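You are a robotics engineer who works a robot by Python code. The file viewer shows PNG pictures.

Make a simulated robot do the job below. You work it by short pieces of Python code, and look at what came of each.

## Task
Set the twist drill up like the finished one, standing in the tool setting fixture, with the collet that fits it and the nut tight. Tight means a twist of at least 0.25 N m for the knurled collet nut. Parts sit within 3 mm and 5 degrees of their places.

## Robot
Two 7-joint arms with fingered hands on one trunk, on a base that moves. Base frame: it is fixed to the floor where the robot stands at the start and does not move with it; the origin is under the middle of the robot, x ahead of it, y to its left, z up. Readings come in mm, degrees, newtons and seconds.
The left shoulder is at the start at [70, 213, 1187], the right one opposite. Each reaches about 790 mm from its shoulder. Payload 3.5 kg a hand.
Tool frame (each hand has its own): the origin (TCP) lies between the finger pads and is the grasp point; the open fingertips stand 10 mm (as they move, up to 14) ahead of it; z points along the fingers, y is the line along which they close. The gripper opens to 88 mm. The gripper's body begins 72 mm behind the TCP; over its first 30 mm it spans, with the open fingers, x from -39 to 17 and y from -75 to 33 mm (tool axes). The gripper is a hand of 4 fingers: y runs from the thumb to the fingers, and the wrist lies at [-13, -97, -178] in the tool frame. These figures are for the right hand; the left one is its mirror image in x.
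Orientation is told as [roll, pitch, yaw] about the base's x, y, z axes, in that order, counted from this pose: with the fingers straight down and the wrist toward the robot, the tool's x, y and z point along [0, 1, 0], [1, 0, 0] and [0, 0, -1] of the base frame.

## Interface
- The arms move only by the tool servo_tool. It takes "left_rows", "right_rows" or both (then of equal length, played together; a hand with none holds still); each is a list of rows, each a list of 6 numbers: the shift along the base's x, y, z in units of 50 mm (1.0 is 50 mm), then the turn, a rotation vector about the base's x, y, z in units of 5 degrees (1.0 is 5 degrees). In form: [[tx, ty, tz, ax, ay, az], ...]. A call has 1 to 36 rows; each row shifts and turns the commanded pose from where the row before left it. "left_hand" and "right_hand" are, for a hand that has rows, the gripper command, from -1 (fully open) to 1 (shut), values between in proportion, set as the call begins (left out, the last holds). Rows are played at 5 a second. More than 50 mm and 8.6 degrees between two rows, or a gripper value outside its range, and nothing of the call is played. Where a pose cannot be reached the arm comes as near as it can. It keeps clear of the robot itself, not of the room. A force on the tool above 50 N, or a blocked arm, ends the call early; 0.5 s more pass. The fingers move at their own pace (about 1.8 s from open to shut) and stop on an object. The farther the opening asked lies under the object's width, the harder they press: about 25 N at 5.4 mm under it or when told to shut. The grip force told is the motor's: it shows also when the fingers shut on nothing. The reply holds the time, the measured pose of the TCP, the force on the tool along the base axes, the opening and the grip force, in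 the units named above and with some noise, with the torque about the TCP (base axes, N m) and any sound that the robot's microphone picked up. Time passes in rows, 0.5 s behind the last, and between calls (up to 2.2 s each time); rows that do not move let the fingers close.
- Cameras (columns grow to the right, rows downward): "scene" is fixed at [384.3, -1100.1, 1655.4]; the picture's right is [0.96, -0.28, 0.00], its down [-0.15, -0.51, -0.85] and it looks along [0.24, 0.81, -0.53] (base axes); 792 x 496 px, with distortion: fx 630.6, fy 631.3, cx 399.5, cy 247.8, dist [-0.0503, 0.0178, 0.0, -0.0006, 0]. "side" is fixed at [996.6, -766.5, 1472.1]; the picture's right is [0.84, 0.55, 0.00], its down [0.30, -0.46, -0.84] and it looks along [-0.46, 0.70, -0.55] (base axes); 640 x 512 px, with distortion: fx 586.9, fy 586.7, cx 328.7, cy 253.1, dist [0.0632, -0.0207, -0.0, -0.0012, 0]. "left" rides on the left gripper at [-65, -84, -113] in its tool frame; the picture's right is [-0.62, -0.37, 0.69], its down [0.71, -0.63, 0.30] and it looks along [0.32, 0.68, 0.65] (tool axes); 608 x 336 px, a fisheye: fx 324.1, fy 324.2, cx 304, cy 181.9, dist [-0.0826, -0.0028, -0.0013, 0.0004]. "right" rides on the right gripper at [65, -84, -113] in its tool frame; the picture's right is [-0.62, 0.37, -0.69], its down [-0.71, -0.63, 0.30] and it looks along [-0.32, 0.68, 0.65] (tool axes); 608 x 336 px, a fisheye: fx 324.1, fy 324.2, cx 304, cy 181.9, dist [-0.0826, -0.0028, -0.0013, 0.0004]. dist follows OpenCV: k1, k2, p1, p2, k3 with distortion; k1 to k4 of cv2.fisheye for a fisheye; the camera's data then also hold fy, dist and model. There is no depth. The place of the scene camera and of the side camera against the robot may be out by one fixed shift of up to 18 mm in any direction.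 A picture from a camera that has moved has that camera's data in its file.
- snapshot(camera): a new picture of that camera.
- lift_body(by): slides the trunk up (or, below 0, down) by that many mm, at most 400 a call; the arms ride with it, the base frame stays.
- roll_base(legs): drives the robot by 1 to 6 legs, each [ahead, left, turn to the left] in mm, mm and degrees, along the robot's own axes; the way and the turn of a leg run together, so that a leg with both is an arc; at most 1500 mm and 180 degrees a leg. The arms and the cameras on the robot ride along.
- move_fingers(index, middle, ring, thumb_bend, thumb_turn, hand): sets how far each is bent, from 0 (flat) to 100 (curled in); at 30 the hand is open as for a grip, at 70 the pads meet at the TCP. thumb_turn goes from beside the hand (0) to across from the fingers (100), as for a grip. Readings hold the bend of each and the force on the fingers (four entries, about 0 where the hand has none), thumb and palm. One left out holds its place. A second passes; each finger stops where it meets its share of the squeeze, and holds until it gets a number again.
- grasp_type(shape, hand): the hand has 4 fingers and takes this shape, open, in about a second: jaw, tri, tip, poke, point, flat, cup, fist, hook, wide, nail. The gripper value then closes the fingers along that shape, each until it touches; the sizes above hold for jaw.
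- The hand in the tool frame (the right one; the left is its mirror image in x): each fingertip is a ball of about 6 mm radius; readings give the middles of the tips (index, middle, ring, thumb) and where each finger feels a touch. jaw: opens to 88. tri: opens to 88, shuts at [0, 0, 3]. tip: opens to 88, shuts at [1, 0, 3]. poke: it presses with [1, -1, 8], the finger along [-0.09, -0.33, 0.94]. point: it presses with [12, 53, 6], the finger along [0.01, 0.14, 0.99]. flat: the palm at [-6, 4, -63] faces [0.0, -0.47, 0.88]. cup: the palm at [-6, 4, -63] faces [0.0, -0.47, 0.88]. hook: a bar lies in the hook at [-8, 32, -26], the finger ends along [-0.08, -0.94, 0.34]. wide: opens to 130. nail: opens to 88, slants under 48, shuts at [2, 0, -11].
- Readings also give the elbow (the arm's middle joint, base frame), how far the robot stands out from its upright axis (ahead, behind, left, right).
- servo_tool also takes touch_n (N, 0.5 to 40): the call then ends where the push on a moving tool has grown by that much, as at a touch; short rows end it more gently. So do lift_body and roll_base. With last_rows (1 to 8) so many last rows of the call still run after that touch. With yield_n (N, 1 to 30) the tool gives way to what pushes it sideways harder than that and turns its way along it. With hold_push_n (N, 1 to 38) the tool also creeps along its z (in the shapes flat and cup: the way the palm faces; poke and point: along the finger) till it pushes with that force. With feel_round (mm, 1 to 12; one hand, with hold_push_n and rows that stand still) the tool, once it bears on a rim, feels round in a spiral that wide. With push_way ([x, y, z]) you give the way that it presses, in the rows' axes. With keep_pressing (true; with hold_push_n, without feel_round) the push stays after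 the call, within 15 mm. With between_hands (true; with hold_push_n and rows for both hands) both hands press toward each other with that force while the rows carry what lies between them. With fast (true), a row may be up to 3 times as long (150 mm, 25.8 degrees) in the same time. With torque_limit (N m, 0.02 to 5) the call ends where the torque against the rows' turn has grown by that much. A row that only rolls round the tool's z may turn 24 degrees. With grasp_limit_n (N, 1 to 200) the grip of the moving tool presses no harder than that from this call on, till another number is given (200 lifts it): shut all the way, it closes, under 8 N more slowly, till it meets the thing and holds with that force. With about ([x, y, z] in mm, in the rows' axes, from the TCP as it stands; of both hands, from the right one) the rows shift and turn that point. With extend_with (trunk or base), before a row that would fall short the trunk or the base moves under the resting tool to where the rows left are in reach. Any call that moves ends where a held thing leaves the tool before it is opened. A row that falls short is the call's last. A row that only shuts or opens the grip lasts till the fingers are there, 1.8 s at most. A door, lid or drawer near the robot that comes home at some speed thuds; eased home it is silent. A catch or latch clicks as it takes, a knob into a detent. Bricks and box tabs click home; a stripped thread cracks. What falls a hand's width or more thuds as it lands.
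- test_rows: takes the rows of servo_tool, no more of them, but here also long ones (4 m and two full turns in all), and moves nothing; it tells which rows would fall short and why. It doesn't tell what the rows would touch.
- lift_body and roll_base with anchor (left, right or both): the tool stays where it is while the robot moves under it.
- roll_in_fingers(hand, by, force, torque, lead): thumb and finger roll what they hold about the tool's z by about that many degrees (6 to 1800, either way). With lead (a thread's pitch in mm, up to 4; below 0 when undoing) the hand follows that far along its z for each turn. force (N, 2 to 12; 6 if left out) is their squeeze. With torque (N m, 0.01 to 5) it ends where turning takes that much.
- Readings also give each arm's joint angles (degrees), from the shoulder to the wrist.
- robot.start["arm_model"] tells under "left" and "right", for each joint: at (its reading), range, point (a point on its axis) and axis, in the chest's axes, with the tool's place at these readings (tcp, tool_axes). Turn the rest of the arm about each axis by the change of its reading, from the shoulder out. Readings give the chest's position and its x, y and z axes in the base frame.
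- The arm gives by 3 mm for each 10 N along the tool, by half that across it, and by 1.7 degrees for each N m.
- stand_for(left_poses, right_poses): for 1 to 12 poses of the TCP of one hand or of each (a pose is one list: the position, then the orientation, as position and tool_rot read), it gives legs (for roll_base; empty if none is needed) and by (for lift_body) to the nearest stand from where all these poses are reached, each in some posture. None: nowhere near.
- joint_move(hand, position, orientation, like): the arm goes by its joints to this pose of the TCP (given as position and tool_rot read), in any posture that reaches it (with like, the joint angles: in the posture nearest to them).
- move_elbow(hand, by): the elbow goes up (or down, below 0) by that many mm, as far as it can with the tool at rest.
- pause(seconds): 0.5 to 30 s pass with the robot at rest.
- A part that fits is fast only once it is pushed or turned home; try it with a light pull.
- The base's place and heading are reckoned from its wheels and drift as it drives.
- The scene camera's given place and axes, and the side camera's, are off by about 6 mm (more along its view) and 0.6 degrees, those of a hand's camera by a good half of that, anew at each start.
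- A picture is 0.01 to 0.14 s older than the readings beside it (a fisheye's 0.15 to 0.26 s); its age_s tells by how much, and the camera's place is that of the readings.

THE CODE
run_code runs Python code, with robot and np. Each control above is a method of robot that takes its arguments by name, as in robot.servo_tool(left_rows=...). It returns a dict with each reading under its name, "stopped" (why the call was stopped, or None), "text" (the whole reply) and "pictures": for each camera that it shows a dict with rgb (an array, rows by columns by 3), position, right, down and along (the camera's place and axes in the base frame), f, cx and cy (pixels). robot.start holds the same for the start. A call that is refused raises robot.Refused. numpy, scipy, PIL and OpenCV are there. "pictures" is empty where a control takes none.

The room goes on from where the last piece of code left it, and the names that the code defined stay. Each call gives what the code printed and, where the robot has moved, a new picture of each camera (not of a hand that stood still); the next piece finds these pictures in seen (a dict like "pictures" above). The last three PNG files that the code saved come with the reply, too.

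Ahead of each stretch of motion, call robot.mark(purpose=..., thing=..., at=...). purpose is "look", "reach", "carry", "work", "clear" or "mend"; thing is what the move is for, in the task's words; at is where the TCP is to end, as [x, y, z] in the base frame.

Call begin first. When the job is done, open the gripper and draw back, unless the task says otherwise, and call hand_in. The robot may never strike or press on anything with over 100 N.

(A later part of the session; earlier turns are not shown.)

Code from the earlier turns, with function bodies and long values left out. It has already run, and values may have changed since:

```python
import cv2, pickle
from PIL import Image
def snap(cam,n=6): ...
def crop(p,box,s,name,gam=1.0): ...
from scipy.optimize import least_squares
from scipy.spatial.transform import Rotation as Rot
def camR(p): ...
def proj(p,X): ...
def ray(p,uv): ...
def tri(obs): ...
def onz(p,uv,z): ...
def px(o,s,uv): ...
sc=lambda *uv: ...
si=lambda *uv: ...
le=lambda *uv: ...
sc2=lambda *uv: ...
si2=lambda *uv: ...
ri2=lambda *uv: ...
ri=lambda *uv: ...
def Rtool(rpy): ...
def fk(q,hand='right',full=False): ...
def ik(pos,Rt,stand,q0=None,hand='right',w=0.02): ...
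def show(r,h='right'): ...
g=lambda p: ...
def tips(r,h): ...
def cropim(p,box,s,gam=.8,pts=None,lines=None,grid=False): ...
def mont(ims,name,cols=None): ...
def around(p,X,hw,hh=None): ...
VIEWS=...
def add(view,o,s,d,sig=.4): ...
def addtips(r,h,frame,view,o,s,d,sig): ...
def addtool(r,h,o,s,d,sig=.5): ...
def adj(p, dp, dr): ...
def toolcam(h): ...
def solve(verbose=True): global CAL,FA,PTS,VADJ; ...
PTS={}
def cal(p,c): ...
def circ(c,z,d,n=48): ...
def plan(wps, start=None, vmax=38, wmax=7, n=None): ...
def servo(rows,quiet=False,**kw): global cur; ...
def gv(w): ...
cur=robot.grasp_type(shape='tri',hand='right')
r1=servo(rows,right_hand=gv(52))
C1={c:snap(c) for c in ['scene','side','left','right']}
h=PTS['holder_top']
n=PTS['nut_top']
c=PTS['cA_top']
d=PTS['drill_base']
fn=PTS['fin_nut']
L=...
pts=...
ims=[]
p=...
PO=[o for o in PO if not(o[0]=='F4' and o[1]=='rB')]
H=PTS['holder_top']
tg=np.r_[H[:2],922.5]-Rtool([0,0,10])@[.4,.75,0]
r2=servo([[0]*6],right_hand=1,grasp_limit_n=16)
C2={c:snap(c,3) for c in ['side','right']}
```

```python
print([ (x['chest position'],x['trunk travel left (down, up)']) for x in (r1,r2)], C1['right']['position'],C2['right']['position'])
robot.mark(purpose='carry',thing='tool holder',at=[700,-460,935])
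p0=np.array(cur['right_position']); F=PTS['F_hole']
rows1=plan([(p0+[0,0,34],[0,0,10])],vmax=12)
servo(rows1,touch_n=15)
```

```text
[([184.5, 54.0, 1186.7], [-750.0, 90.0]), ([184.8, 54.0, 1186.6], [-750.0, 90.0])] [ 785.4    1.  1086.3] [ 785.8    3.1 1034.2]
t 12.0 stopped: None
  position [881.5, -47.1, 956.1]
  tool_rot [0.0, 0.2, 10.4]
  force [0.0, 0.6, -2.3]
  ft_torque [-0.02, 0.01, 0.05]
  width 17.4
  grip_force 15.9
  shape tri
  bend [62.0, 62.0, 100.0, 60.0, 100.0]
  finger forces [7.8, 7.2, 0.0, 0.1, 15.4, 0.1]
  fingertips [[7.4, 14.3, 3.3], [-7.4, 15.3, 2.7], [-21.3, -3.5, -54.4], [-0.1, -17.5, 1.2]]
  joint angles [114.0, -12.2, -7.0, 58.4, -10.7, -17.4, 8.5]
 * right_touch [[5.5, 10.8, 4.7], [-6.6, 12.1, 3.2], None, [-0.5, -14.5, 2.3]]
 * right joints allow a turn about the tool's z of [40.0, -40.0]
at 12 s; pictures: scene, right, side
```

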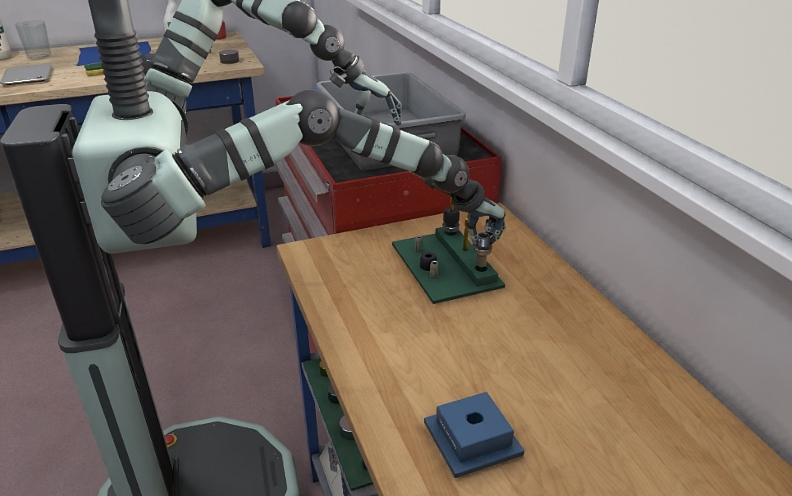

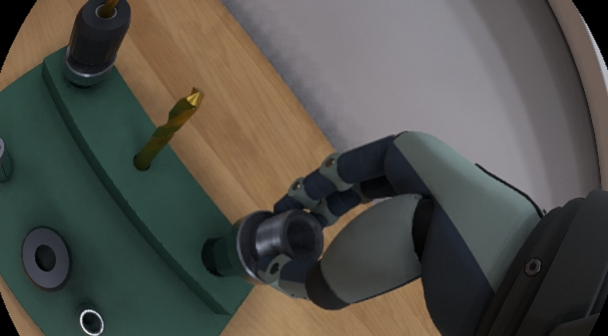

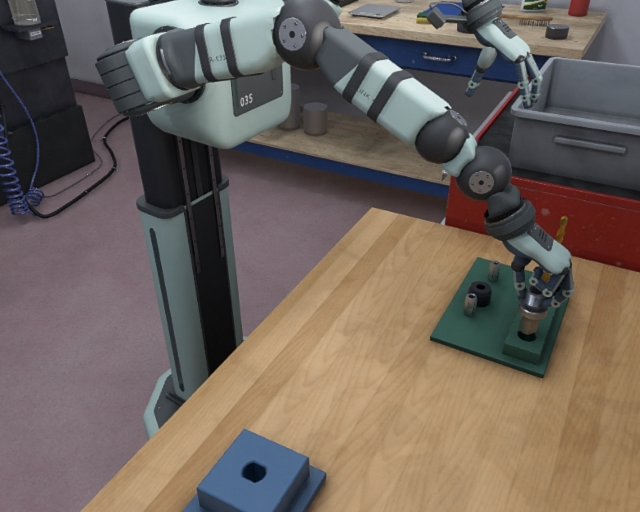

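```python
r3=cur
C3={c:snap(c,8) for c in ['scene','side','left','right']}
ims=[]
for cn,hw,s in [('scene',26,12),('side',35,9),('left',35,9),('right',62,5)]:
    p=cal(C3[cn],cn); box=around(p,[[881,-47,925]],hw); print(cn,box); ims.append(cropim(p,box,s,gam=.5))
mont(ims,'a.png',2)
```

```text
scene (456, 225, 508, 277)
side (497, 277, 567, 347)
left (447, 8, 517, 78)
right (193, 188, 317, 312)
at 12 s; pictures: a.png
```

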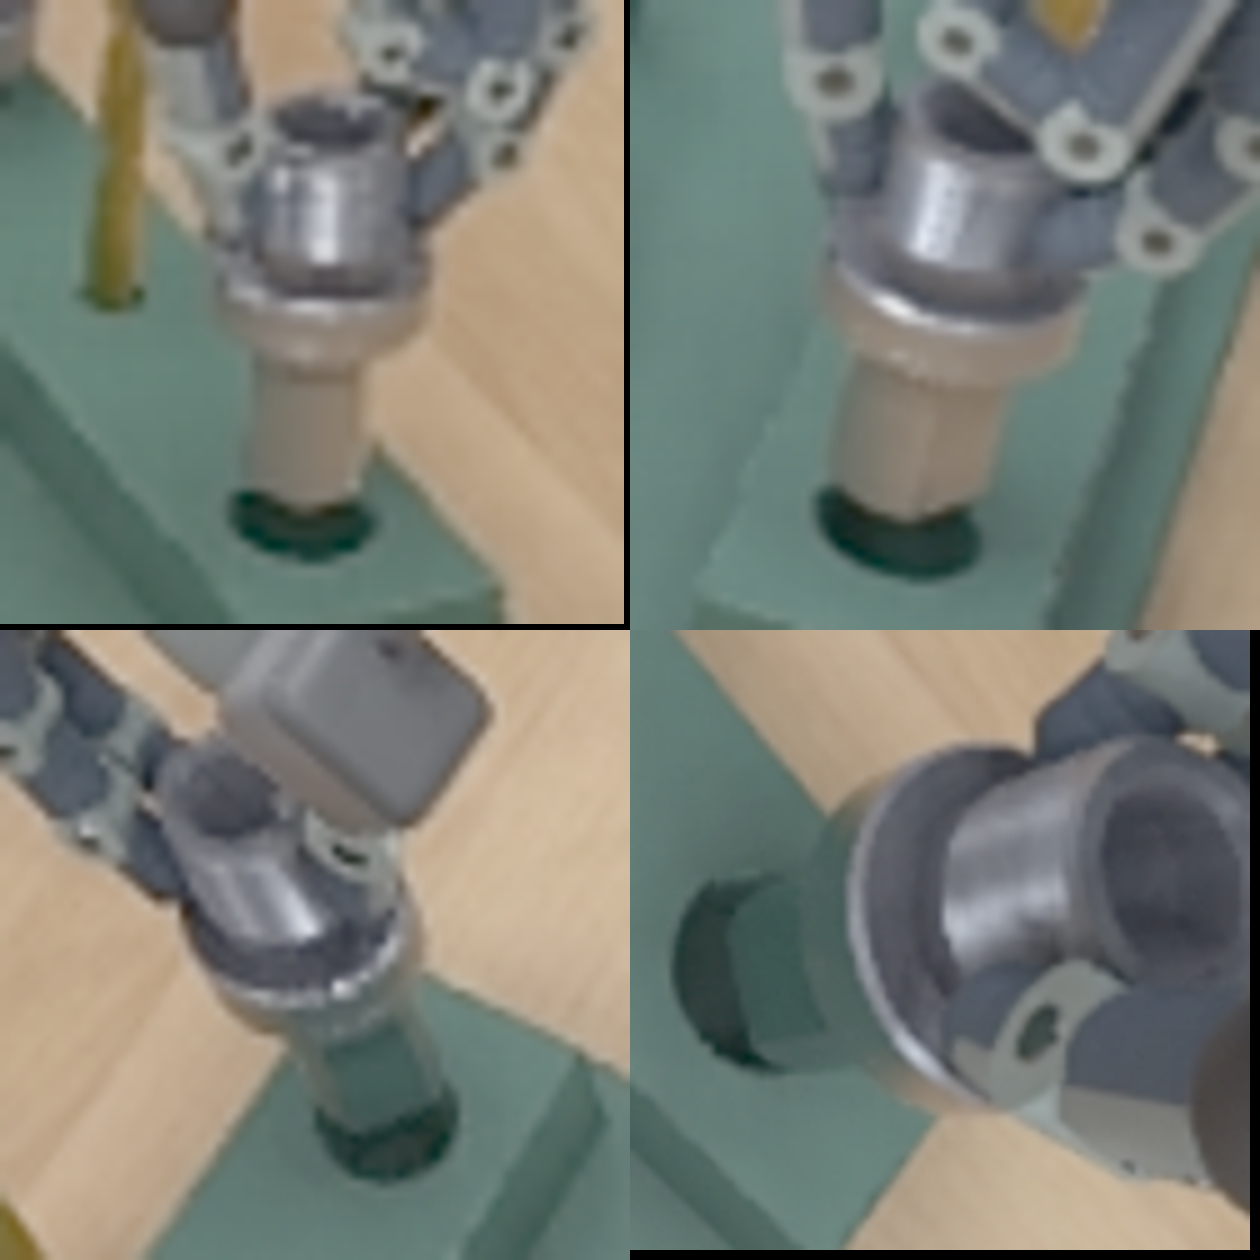

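```python
pl=cal(C3['left'],'left'); pr=cal(C3['right'],'right'); ps=cal(C3['side'],'side'); pc=cal(C3['scene'],'scene')
a=tri([(pl,px((447,8),9,(362,500))),(pr,px((193,188),5,(97,295)))]); b=tri([(pl,px((447,8),9,(428,470))),(pr,px((193,188),5,(123,413)))]); print(a,b)
for z in (893,896,899):
    for p,o,s,u,v in [(pl,(447,8),9,(362,500),(428,470)),(pr,(193,188),5,(97,295),(123,413))]:
        a=onz(p,px(o,s,u),z); b=onz(p,px(o,s,v),z); d=a-b; print(z,a,b,np.linalg.norm(d).round(1),np.degrees(np.arctan2(d[1],d[0])).round(1))
def dshape(c,z,D,W,ang,n=72):
    q=circ((0,0),z,D,n); q[:,1]=np.clip(q[:,1],-W/2,W/2); q=q@Rot.from_euler('z',ang,degrees=True).as_matrix().T; q[:,:2]+=c[:2]; return q
F=PTS['F_hole']
print('edges',[np.degrees(np.arctan2(*(PTS[a]-PTS[b])[1::-1])).round(1) for a,b in[('F4','F1'),('F1','F2'),('T3','T2'),('T1','T2')]],(PTS['F2']+PTS['F4'])/2,F)
ims=[]
for v,hw,s in [('scene',16,18),('side',18,16)]:
    p=VADJ[v]; box=around(p,[F],hw); ims.append(cropim(p,box,s,gam=.6,lines=[dshape(F,F[2],29,24.5,5),dshape(F,F[2]-2,25,21,5)]))
for v,hw,s in [('scene',16,18),('side',18,16)]:
    p=VADJ[v]; box=around(p,[F],hw); ims.append(cropim(p,box,s,gam=.6))
mont(ims,'a.png',2)
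cropim(pr,(193,200,333,310),9,gam=.45).save('b.png')
```

```text
(array([875.48, -35.34, 895.6 ]), [array([-0.3, -0. ]), array([-0.2,  0.7])]) (array([868.94, -47.95, 894.74]), [array([ 0.2, -0. ]), array([-0. , -0.6])])
893 [876.87 -36.72 893.  ] [870.38 -48.52 893.  ] 13.5 61.2
893 [877.22 -35.69 893.  ] [869.49 -48.74 893.  ] 15.2 59.4
896 [874.79 -35.38 896.  ] [868.36 -47.08 896.  ] 13.4 61.2
896 [875.67 -35.01 896.  ] [868.07 -47.85 896.  ] 14.9 59.4
899 [872.71 -34.04 899.  ] [866.33 -45.64 899.  ] 13.2 61.2
899 [874.11 -34.33 899.  ] [866.64 -46.95 899.  ] 14.7 59.4
edges [np.float64(5.6), np.float64(95.7), np.float64(5.2), np.float64(94.8)] [ 700.9  -461.09  899.58] [ 700.54 -460.24  899.66]
at 12 s; pictures: a.png, b.png
```

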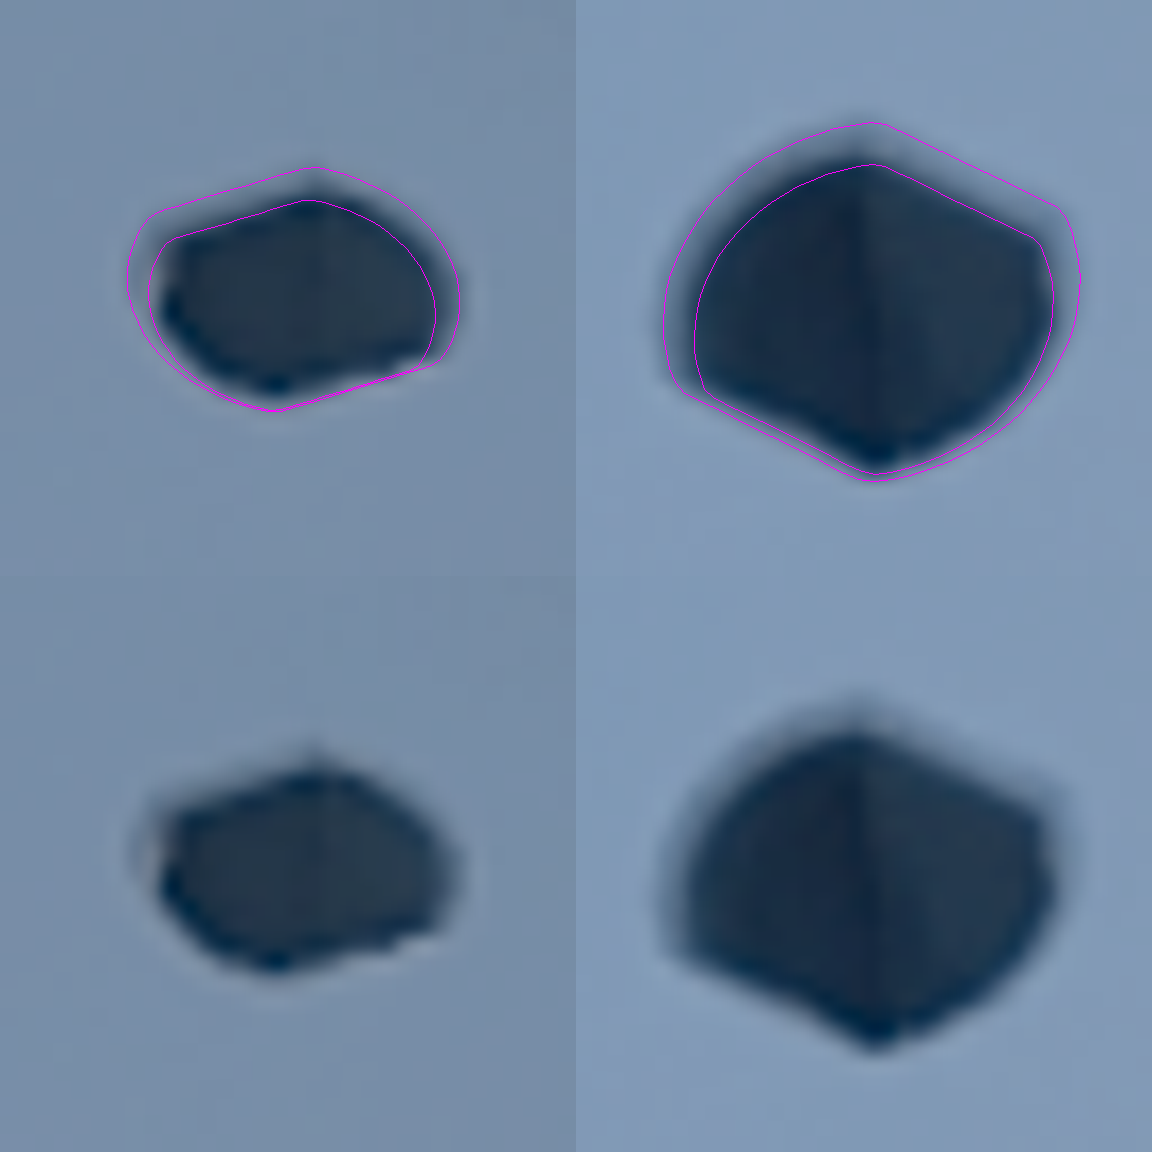

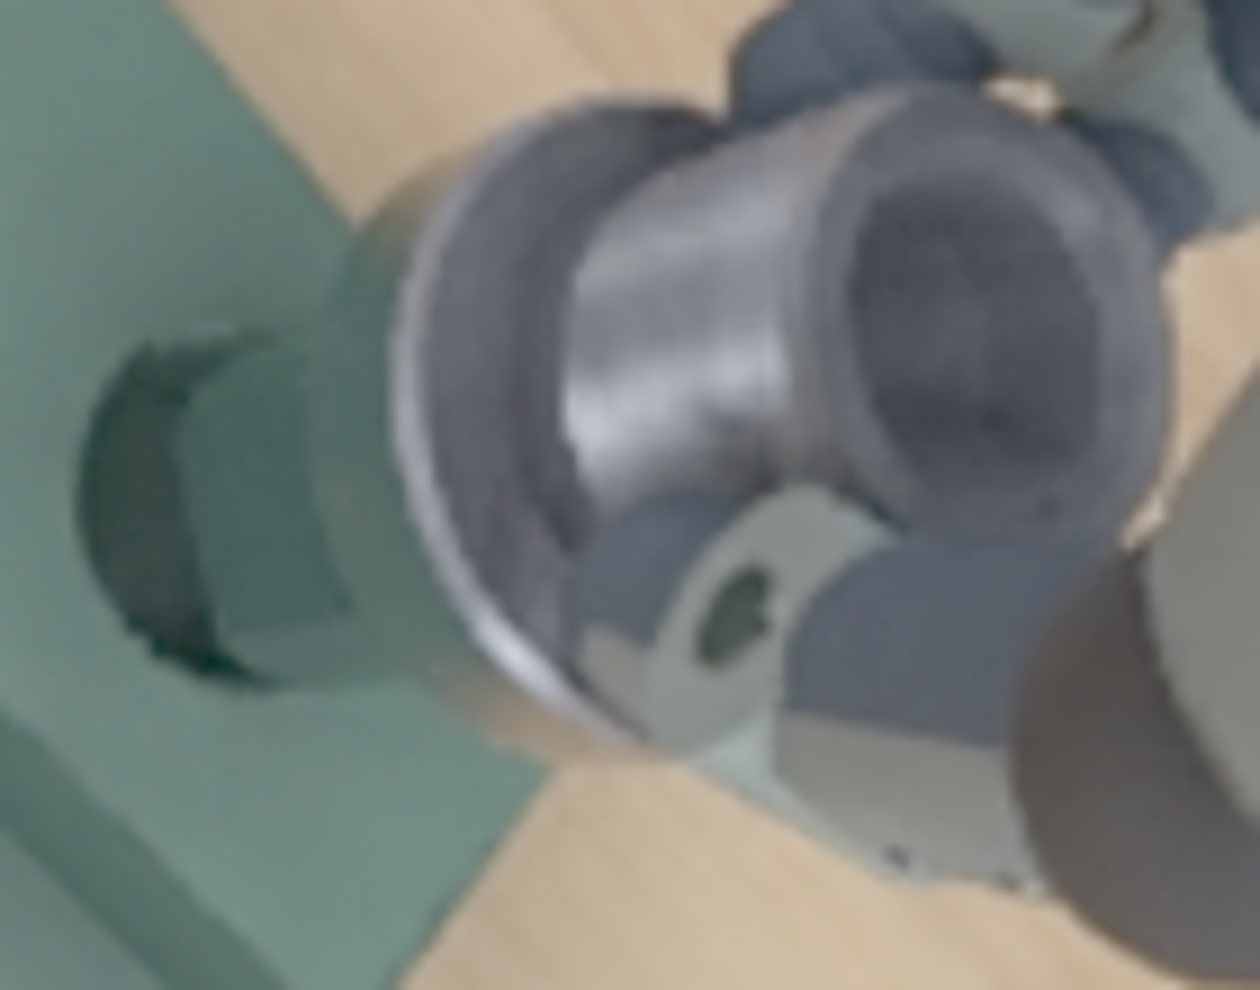

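```python
YH=10.4-54.5
rows=plan([([868,-85,985],[0,0,5]),([735,-400,990],[0,0,-37]),([700.7,-460.6,975],[0,0,YH])])
print(len(rows),robot.test_rows(right_rows=rows)['text'])
r4=servo(rows)
C4={c:snap(c,8) for c in ['scene','side','right']}
ims=[]
for cn,hw,s in [('scene',45,7),('side',45,7)]:
    p=cal(C4[cn],cn); box=around(p,[[700,-460,935]],hw); print(cn,box); ims.append(cropim(p,box,s,gam=.6,pts=tips(r4,'right')))
mont(ims,'a.png',2)
cropim(cal(C4['right'],'right'),(140,170,340,336),6,gam=.55,lines=[dshape(F,F[2],29,24.5,5.5)],pts=[PTS[k] for k in('F1','F2','F4')]).save('b.png')
```

```text
17 every row is in reach
right fingertips at the last pose, as now bent (base frame): [[715.0, -464.0, 971.0], [704.0, -476.0, 972.0], [682.0, -472.0, 1030.0], [687.0, -448.0, 973.0]]
t 16.4 stopped: None
  position [698.8, -458.8, 975.3]
  tool_rot [0.0, 0.2, -44.3]
  force [-0.1, -0.2, -3.1]
  ft_torque [-0.02, -0.01, -0.01]
  width 16.9
  grip_force 15.9
  shape tri
  bend [62.0, 62.0, 100.0, 60.0, 100.0]
  finger forces [9.4, 8.4, 0.0, 0.0, 15.3, 0.0]
  fingertips [[7.4, 14.3, 3.3], [-6.8, 15.4, 2.5], [-21.9, -3.0, -55.2], [1.4, -17.0, 1.4]]
  joint angles [134.3, 15.9, -31.4, 95.3, -2.9, -2.0, 16.6]
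 * right_touch [[5.6, 11.1, 3.4], [-5.2, 12.1, 4.5], None, [0.8, -14.4, 1.9]]
 * right joints allow a turn about the tool's z of [110.0, -90.0]
scene (430, 357, 520, 447)
side (207, 405, 297, 495)
at 16 s; pictures: scene, right, side, a.png, b.png
```

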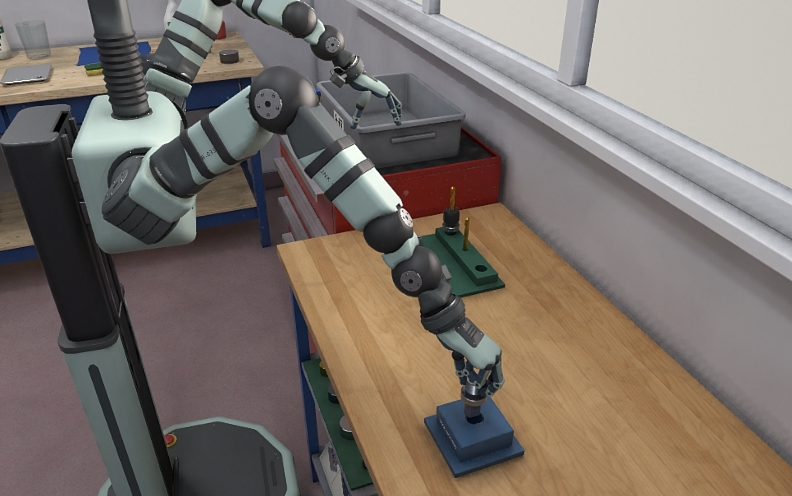

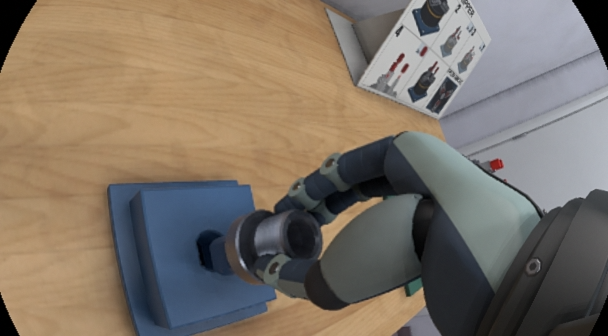

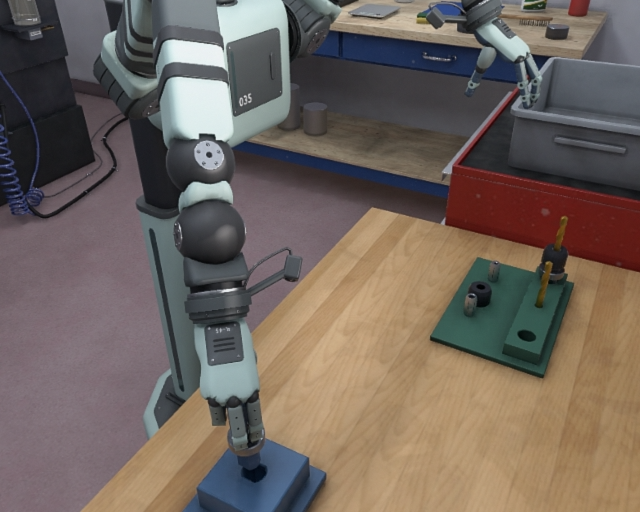

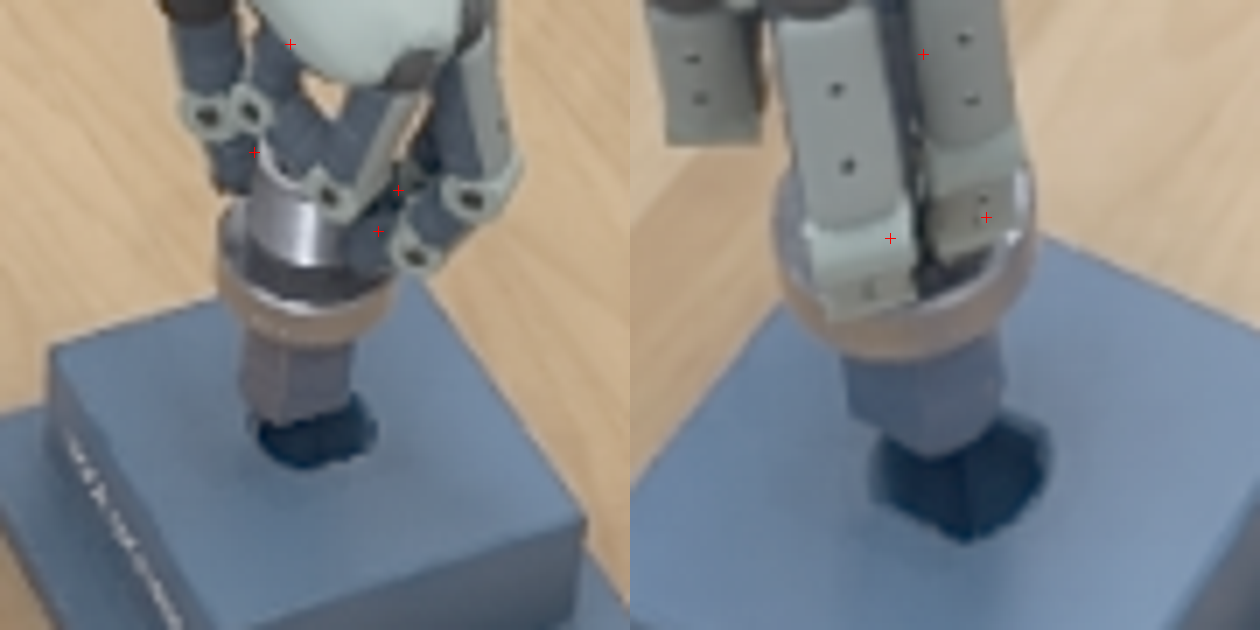

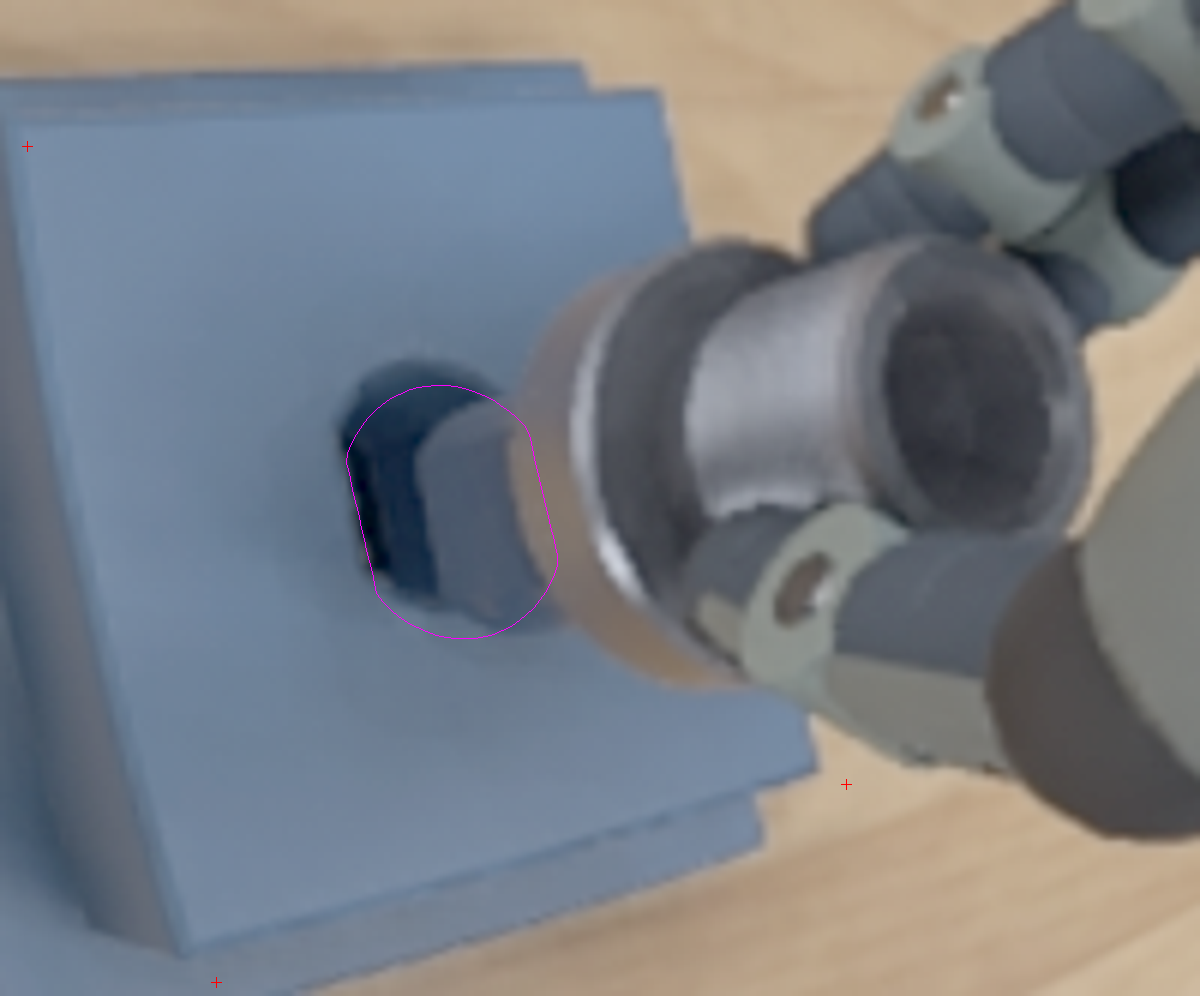

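```python
p=cal(C4['right'],'right')
# rectified view toward the card
def rect(p,uv,f,W,Hh,gam=.7):
    a=ray(p,uv); rt=np.cross(a,[0,0,1]); rt/=np.linalg.norm(rt); dn=np.cross(a,rt)
    x,y=np.meshgrid(np.arange(W)-W/2,np.arange(Hh)-Hh/2); D=a*f+x[...,None]*rt+y[...,None]*dn
    m=proj(p,p['position']+D.reshape(-1,3)).reshape(Hh,W,2).astype(np.float32)
    return Image.fromarray(cv2.remap((255*(p['rgb']/255.)**gam).astype(np.uint8),m[...,0],m[...,1],cv2.INTER_CUBIC))
rect(p,(425,50),2000,1100,900,1).save('a.png')
cropim(p,(105,165,295,336),6,gam=.55).save('b.png')
ims=[]
for cn,hw,s in [('scene',20,16),('side',22,15)]:
    q=cal(C4[cn],cn); box=around(q,[[700,-460,912]],hw); print(cn,box); ims.append(cropim(q,box,s,gam=.55))
mont(ims,'c.png',2)
```

```text
scene (454, 392, 494, 432)
side (231, 442, 275, 486)
at 16 s; pictures: a.png, b.png, c.png
```

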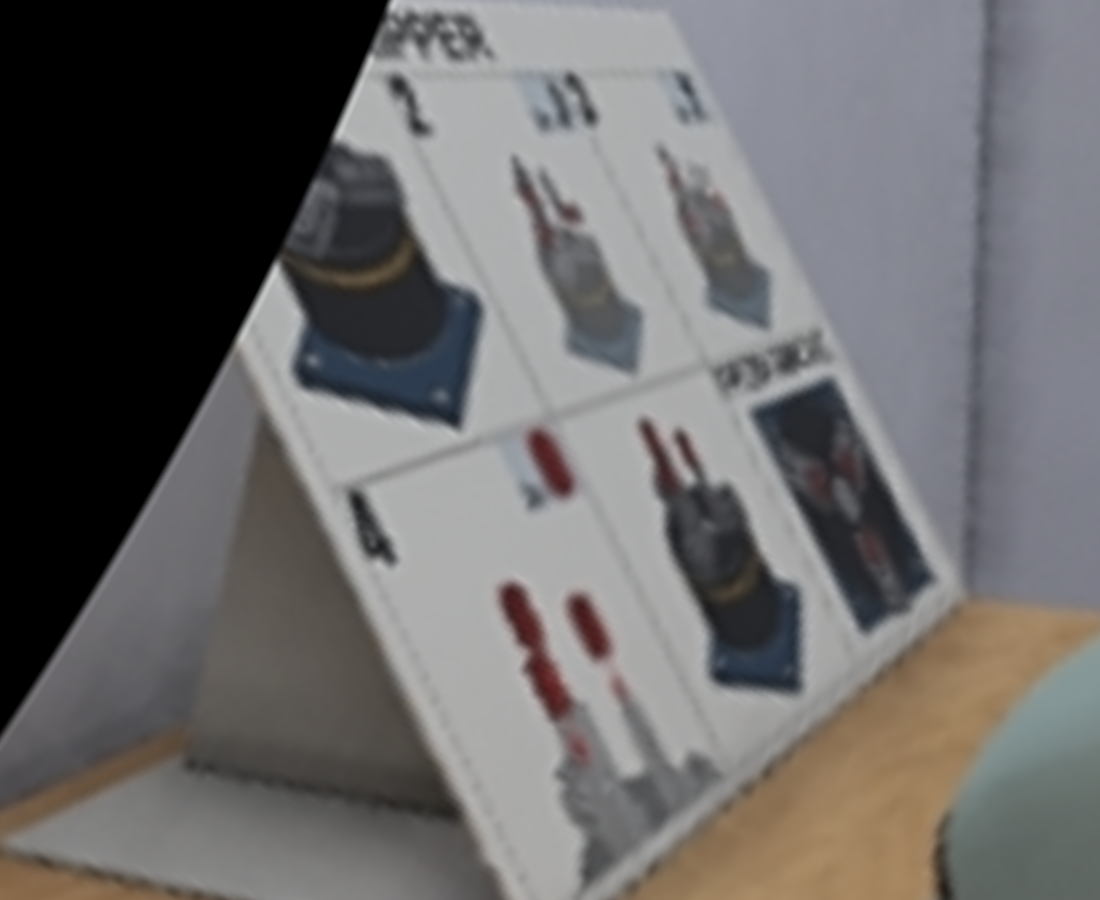

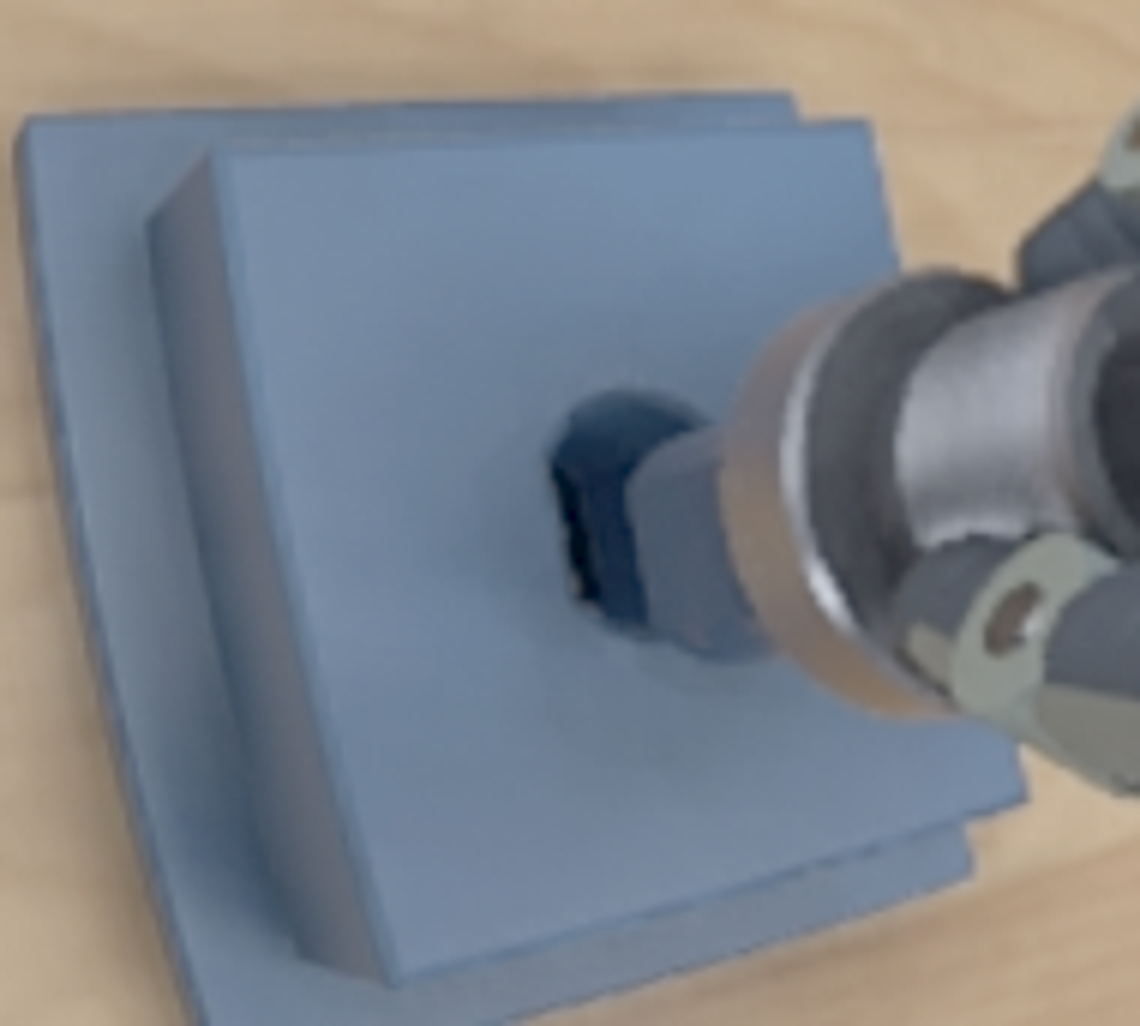

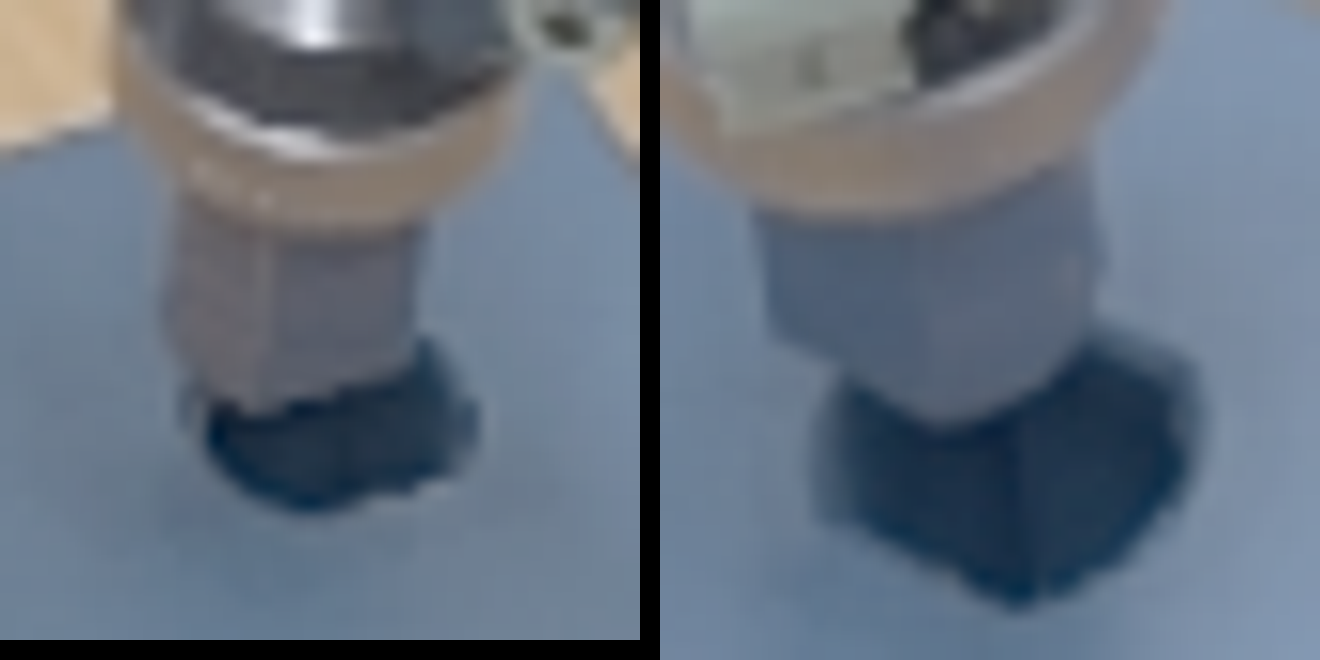

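```python
pr=cal(C4['right'],'right'); ps=cal(C4['side'],'side'); pc=cal(C4['scene'],'scene')
fo=np.array([px((105,165),6,u) for u in[(215,150),(868,120),(1028,798),(395,985)]])
def sq(c,a,ang):
    return np.array([[1,1,0],[1,-1,0],[-1,-1,0],[-1,1,0]])*a/2@Rot.from_euler('z',ang,degrees=True).as_matrix().T+c
for a in (88,89,90):
    s=least_squares(lambda x:(proj(pr,sq(x[:3],a,x[3]))-fo).ravel(),[700,-460,900,5]); print(a,s.x,s.fun.round(1))
print('fixed cams',[ (k,PTS[k].round(1)) for k in('F1','F2','F4')])
for z in (912,914,916):
    a=onz(pr,px((105,165),6,(626,488)),z); b=onz(pr,px((105,165),6,(650,625)),z); d=a-b; print('hand',z,a,b,(a+b)/2,np.linalg.norm(d).round(1),np.degrees(np.arctan2(d[1],d[0])).round(1))
a=tri([(pc,px((454,392),16,(258,415))),(ps,px((231,442),15,(110,335)))]); b=tri([(pc,px((454,392),16,(412,372))),(ps,px((231,442),15,(275,428)))]); print(a,b)
# holder axis in the hand camera: rim, flange
def edgefit(p,uvs,D,z0,c0,fixz=False):
    def f(x):
        z=z0 if fixz else x[2]; return [np.linalg.norm(onz(p,uv,z)[:2]-x[:2])-D/2 for uv in uvs]+[1e-4*(x[2]-z0)]
    s=least_squares(f,[c0[0],c0[1],z0]); return s.x,s.fun[:-1].round(1)
def circfit(p,uvs,z):
    Q=np.array([onz(p,uv,z)[:2] for uv in uvs]); s=least_squares(lambda x:np.linalg.norm(Q-x[:2],axis=1)-x[2]/2,[*Q.mean(0),20]); return s.x,s.fun.round(1)
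cropim(pr,(200,200,335,295),9,gam=.5).save('a.png')
cropim(cal(C2['right'],'right'),(200,200,335,295),9,gam=.5).save('b.png')
```

```text
88 [ 703.64 -457.32  900.59    5.4 ] [ 0.1 -0.1 -0.1  0.1  0.2 -0.1 -0.1  0. ]
89 [ 703.84 -458.5   898.44    5.4 ] [ 0.1 -0.1 -0.1  0.1  0.2 -0.1 -0.1  0. ]
90 [ 704.05 -459.69  896.29    5.4 ] [ 0.1 -0.1 -0.1  0.1  0.2 -0.1 -0.1  0. ]
fixed cams [('F1', array([ 652.1, -421. ,  899.6])), ('F2', array([ 660.9, -509.9,  899.6])), ('F4', array([ 740.9, -412.3,  899.6]))]
hand 912 [ 705.46 -449.54  912.  ] [ 690.92 -449.96  912.  ] [ 698.19 -449.75  912.  ] 14.5 1.7
hand 914 [ 705.23 -448.45  914.  ] [ 690.85 -448.87  914.  ] [ 698.04 -448.66  914.  ] 14.4 1.7
hand 916 [ 705.01 -447.37  916.  ] [ 690.79 -447.78  916.  ] [ 697.9  -447.57  916.  ] 14.2 1.7
(array([ 687.96, -471.25,  915.42]), [array([-0.1, -0.1]), array([-0.1,  0.2])]) (array([ 703.81, -471.29,  916.59]), [array([-0.1, -0.1]), array([-0. ,  0.2])])
at 16 s; pictures: a.png, b.png
```

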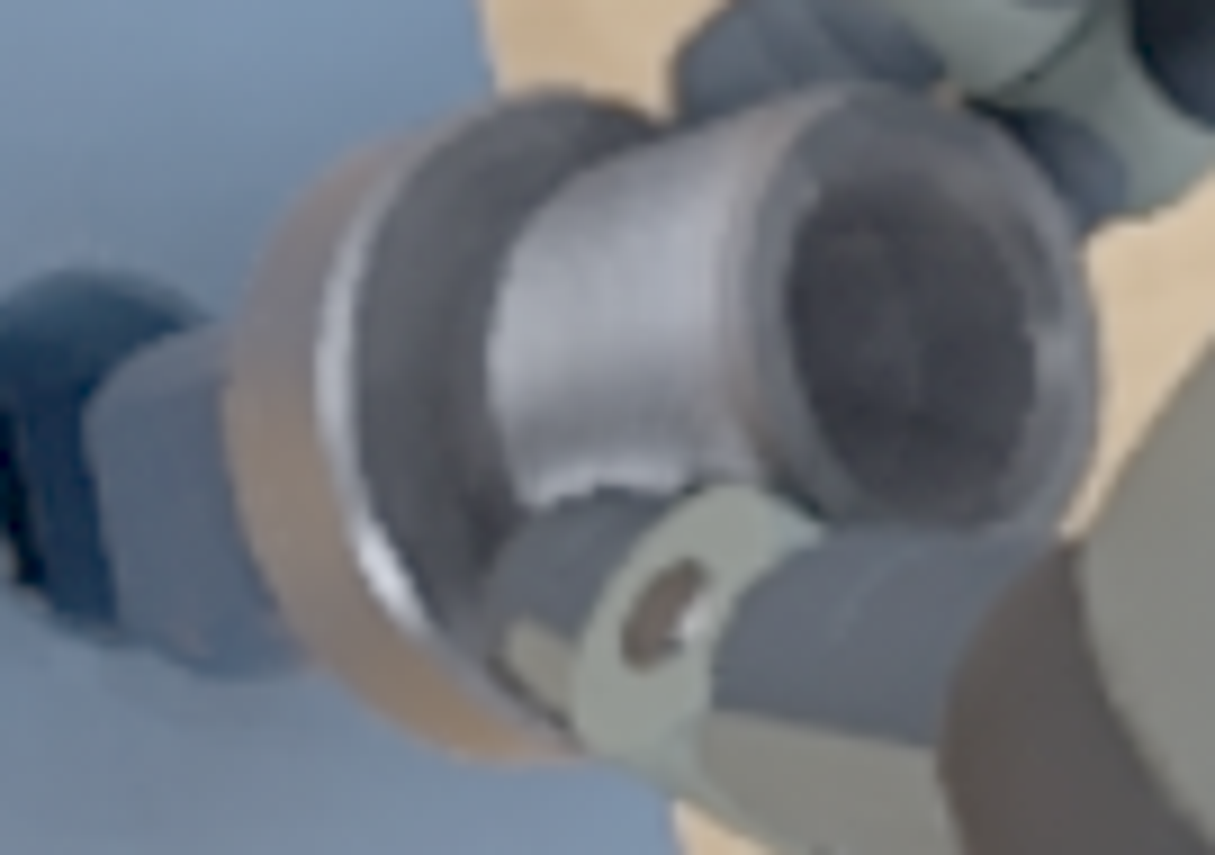

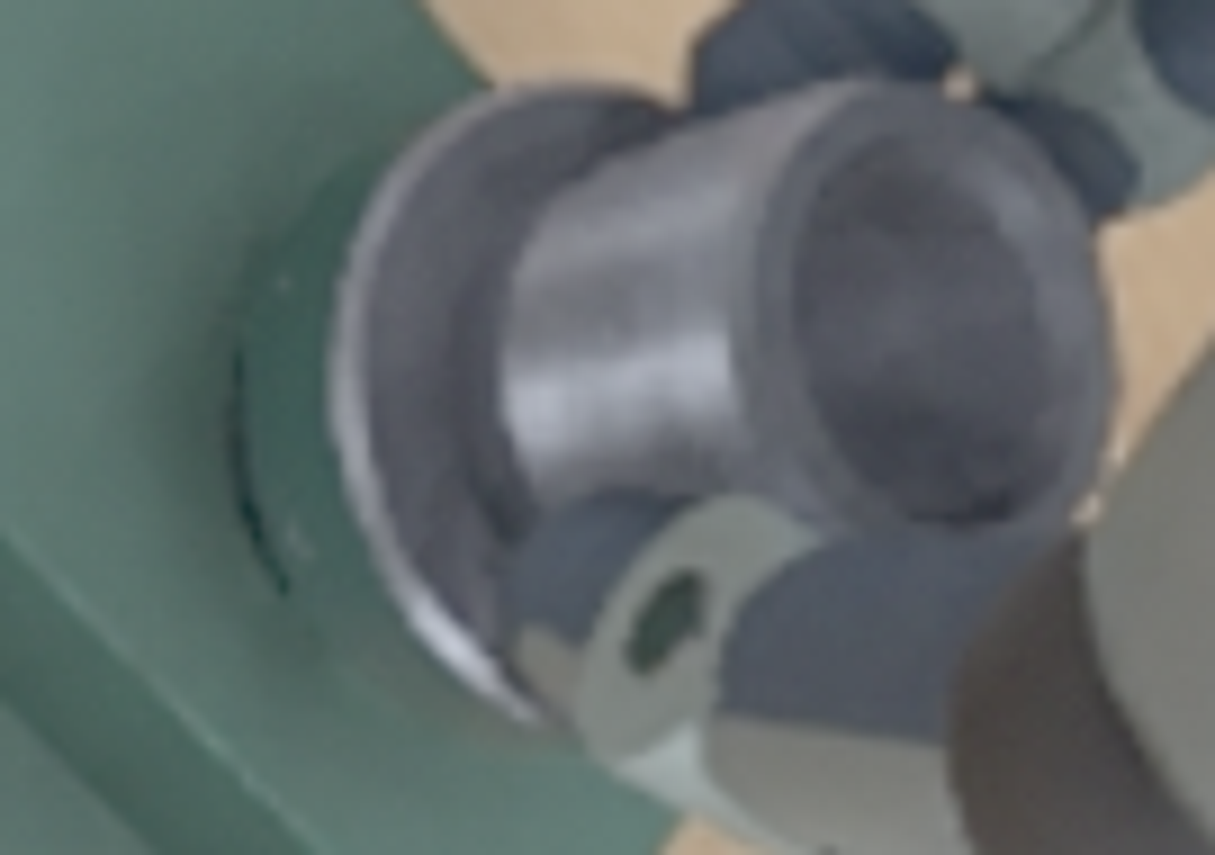

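```python
def rel(d,yaw=0,n=3,rx=0,ry=0):
    w=np.sin(np.linspace(0,np.pi,n+2)[1:-1]); w/=w.sum()
    return [list(np.r_[np.array(d)/50.,rx/5.,ry/5.,yaw/5.]*k) for k in w]
r5=servo(rel([5.4,0,-12.5],3.5,4))
C5={c:snap(c,6) for c in ['scene','side','right']}
pr=cal(C5['right'],'right')
cropim(pr,(105,165,295,336),6,gam=.55).save('b.png')
mont([cropim(cal(C5['scene'],'scene'),(454,396,494,436),16,gam=.55),cropim(cal(C5['side'],'side'),(231,446,275,490),15,gam=.55)],'c.png')
```

```text
t 17.6 stopped: None
  position [705.6, -458.8, 963.0]
  tool_rot [0.2, 0.2, -41.0]
  force [-0.4, 0.1, -2.8]
  ft_torque [0.05, 0.0, 0.0]
  width 16.9
  grip_force 15.7
  shape tri
  bend [62.0, 62.0, 100.0, 60.0, 100.0]
  finger forces [9.5, 8.5, 0.0, 0.1, 15.4, 0.0]
  fingertips [[7.4, 14.3, 3.3], [-6.8, 15.4, 2.5], [-21.9, -3.0, -55.2], [1.4, -17.0, 1.4]]
  joint angles [132.2, 17.5, -31.0, 93.4, -5.2, -0.7, 13.6]
 * right_touch [[5.6, 10.8, 3.8], [-5.6, 12.2, 3.5], None, [0.6, -14.0, 2.1]]
 * right joints allow a turn about the tool's z of [110.0, -80.0]
at 18 s; pictures: scene, right, side, b.png, c.png
```

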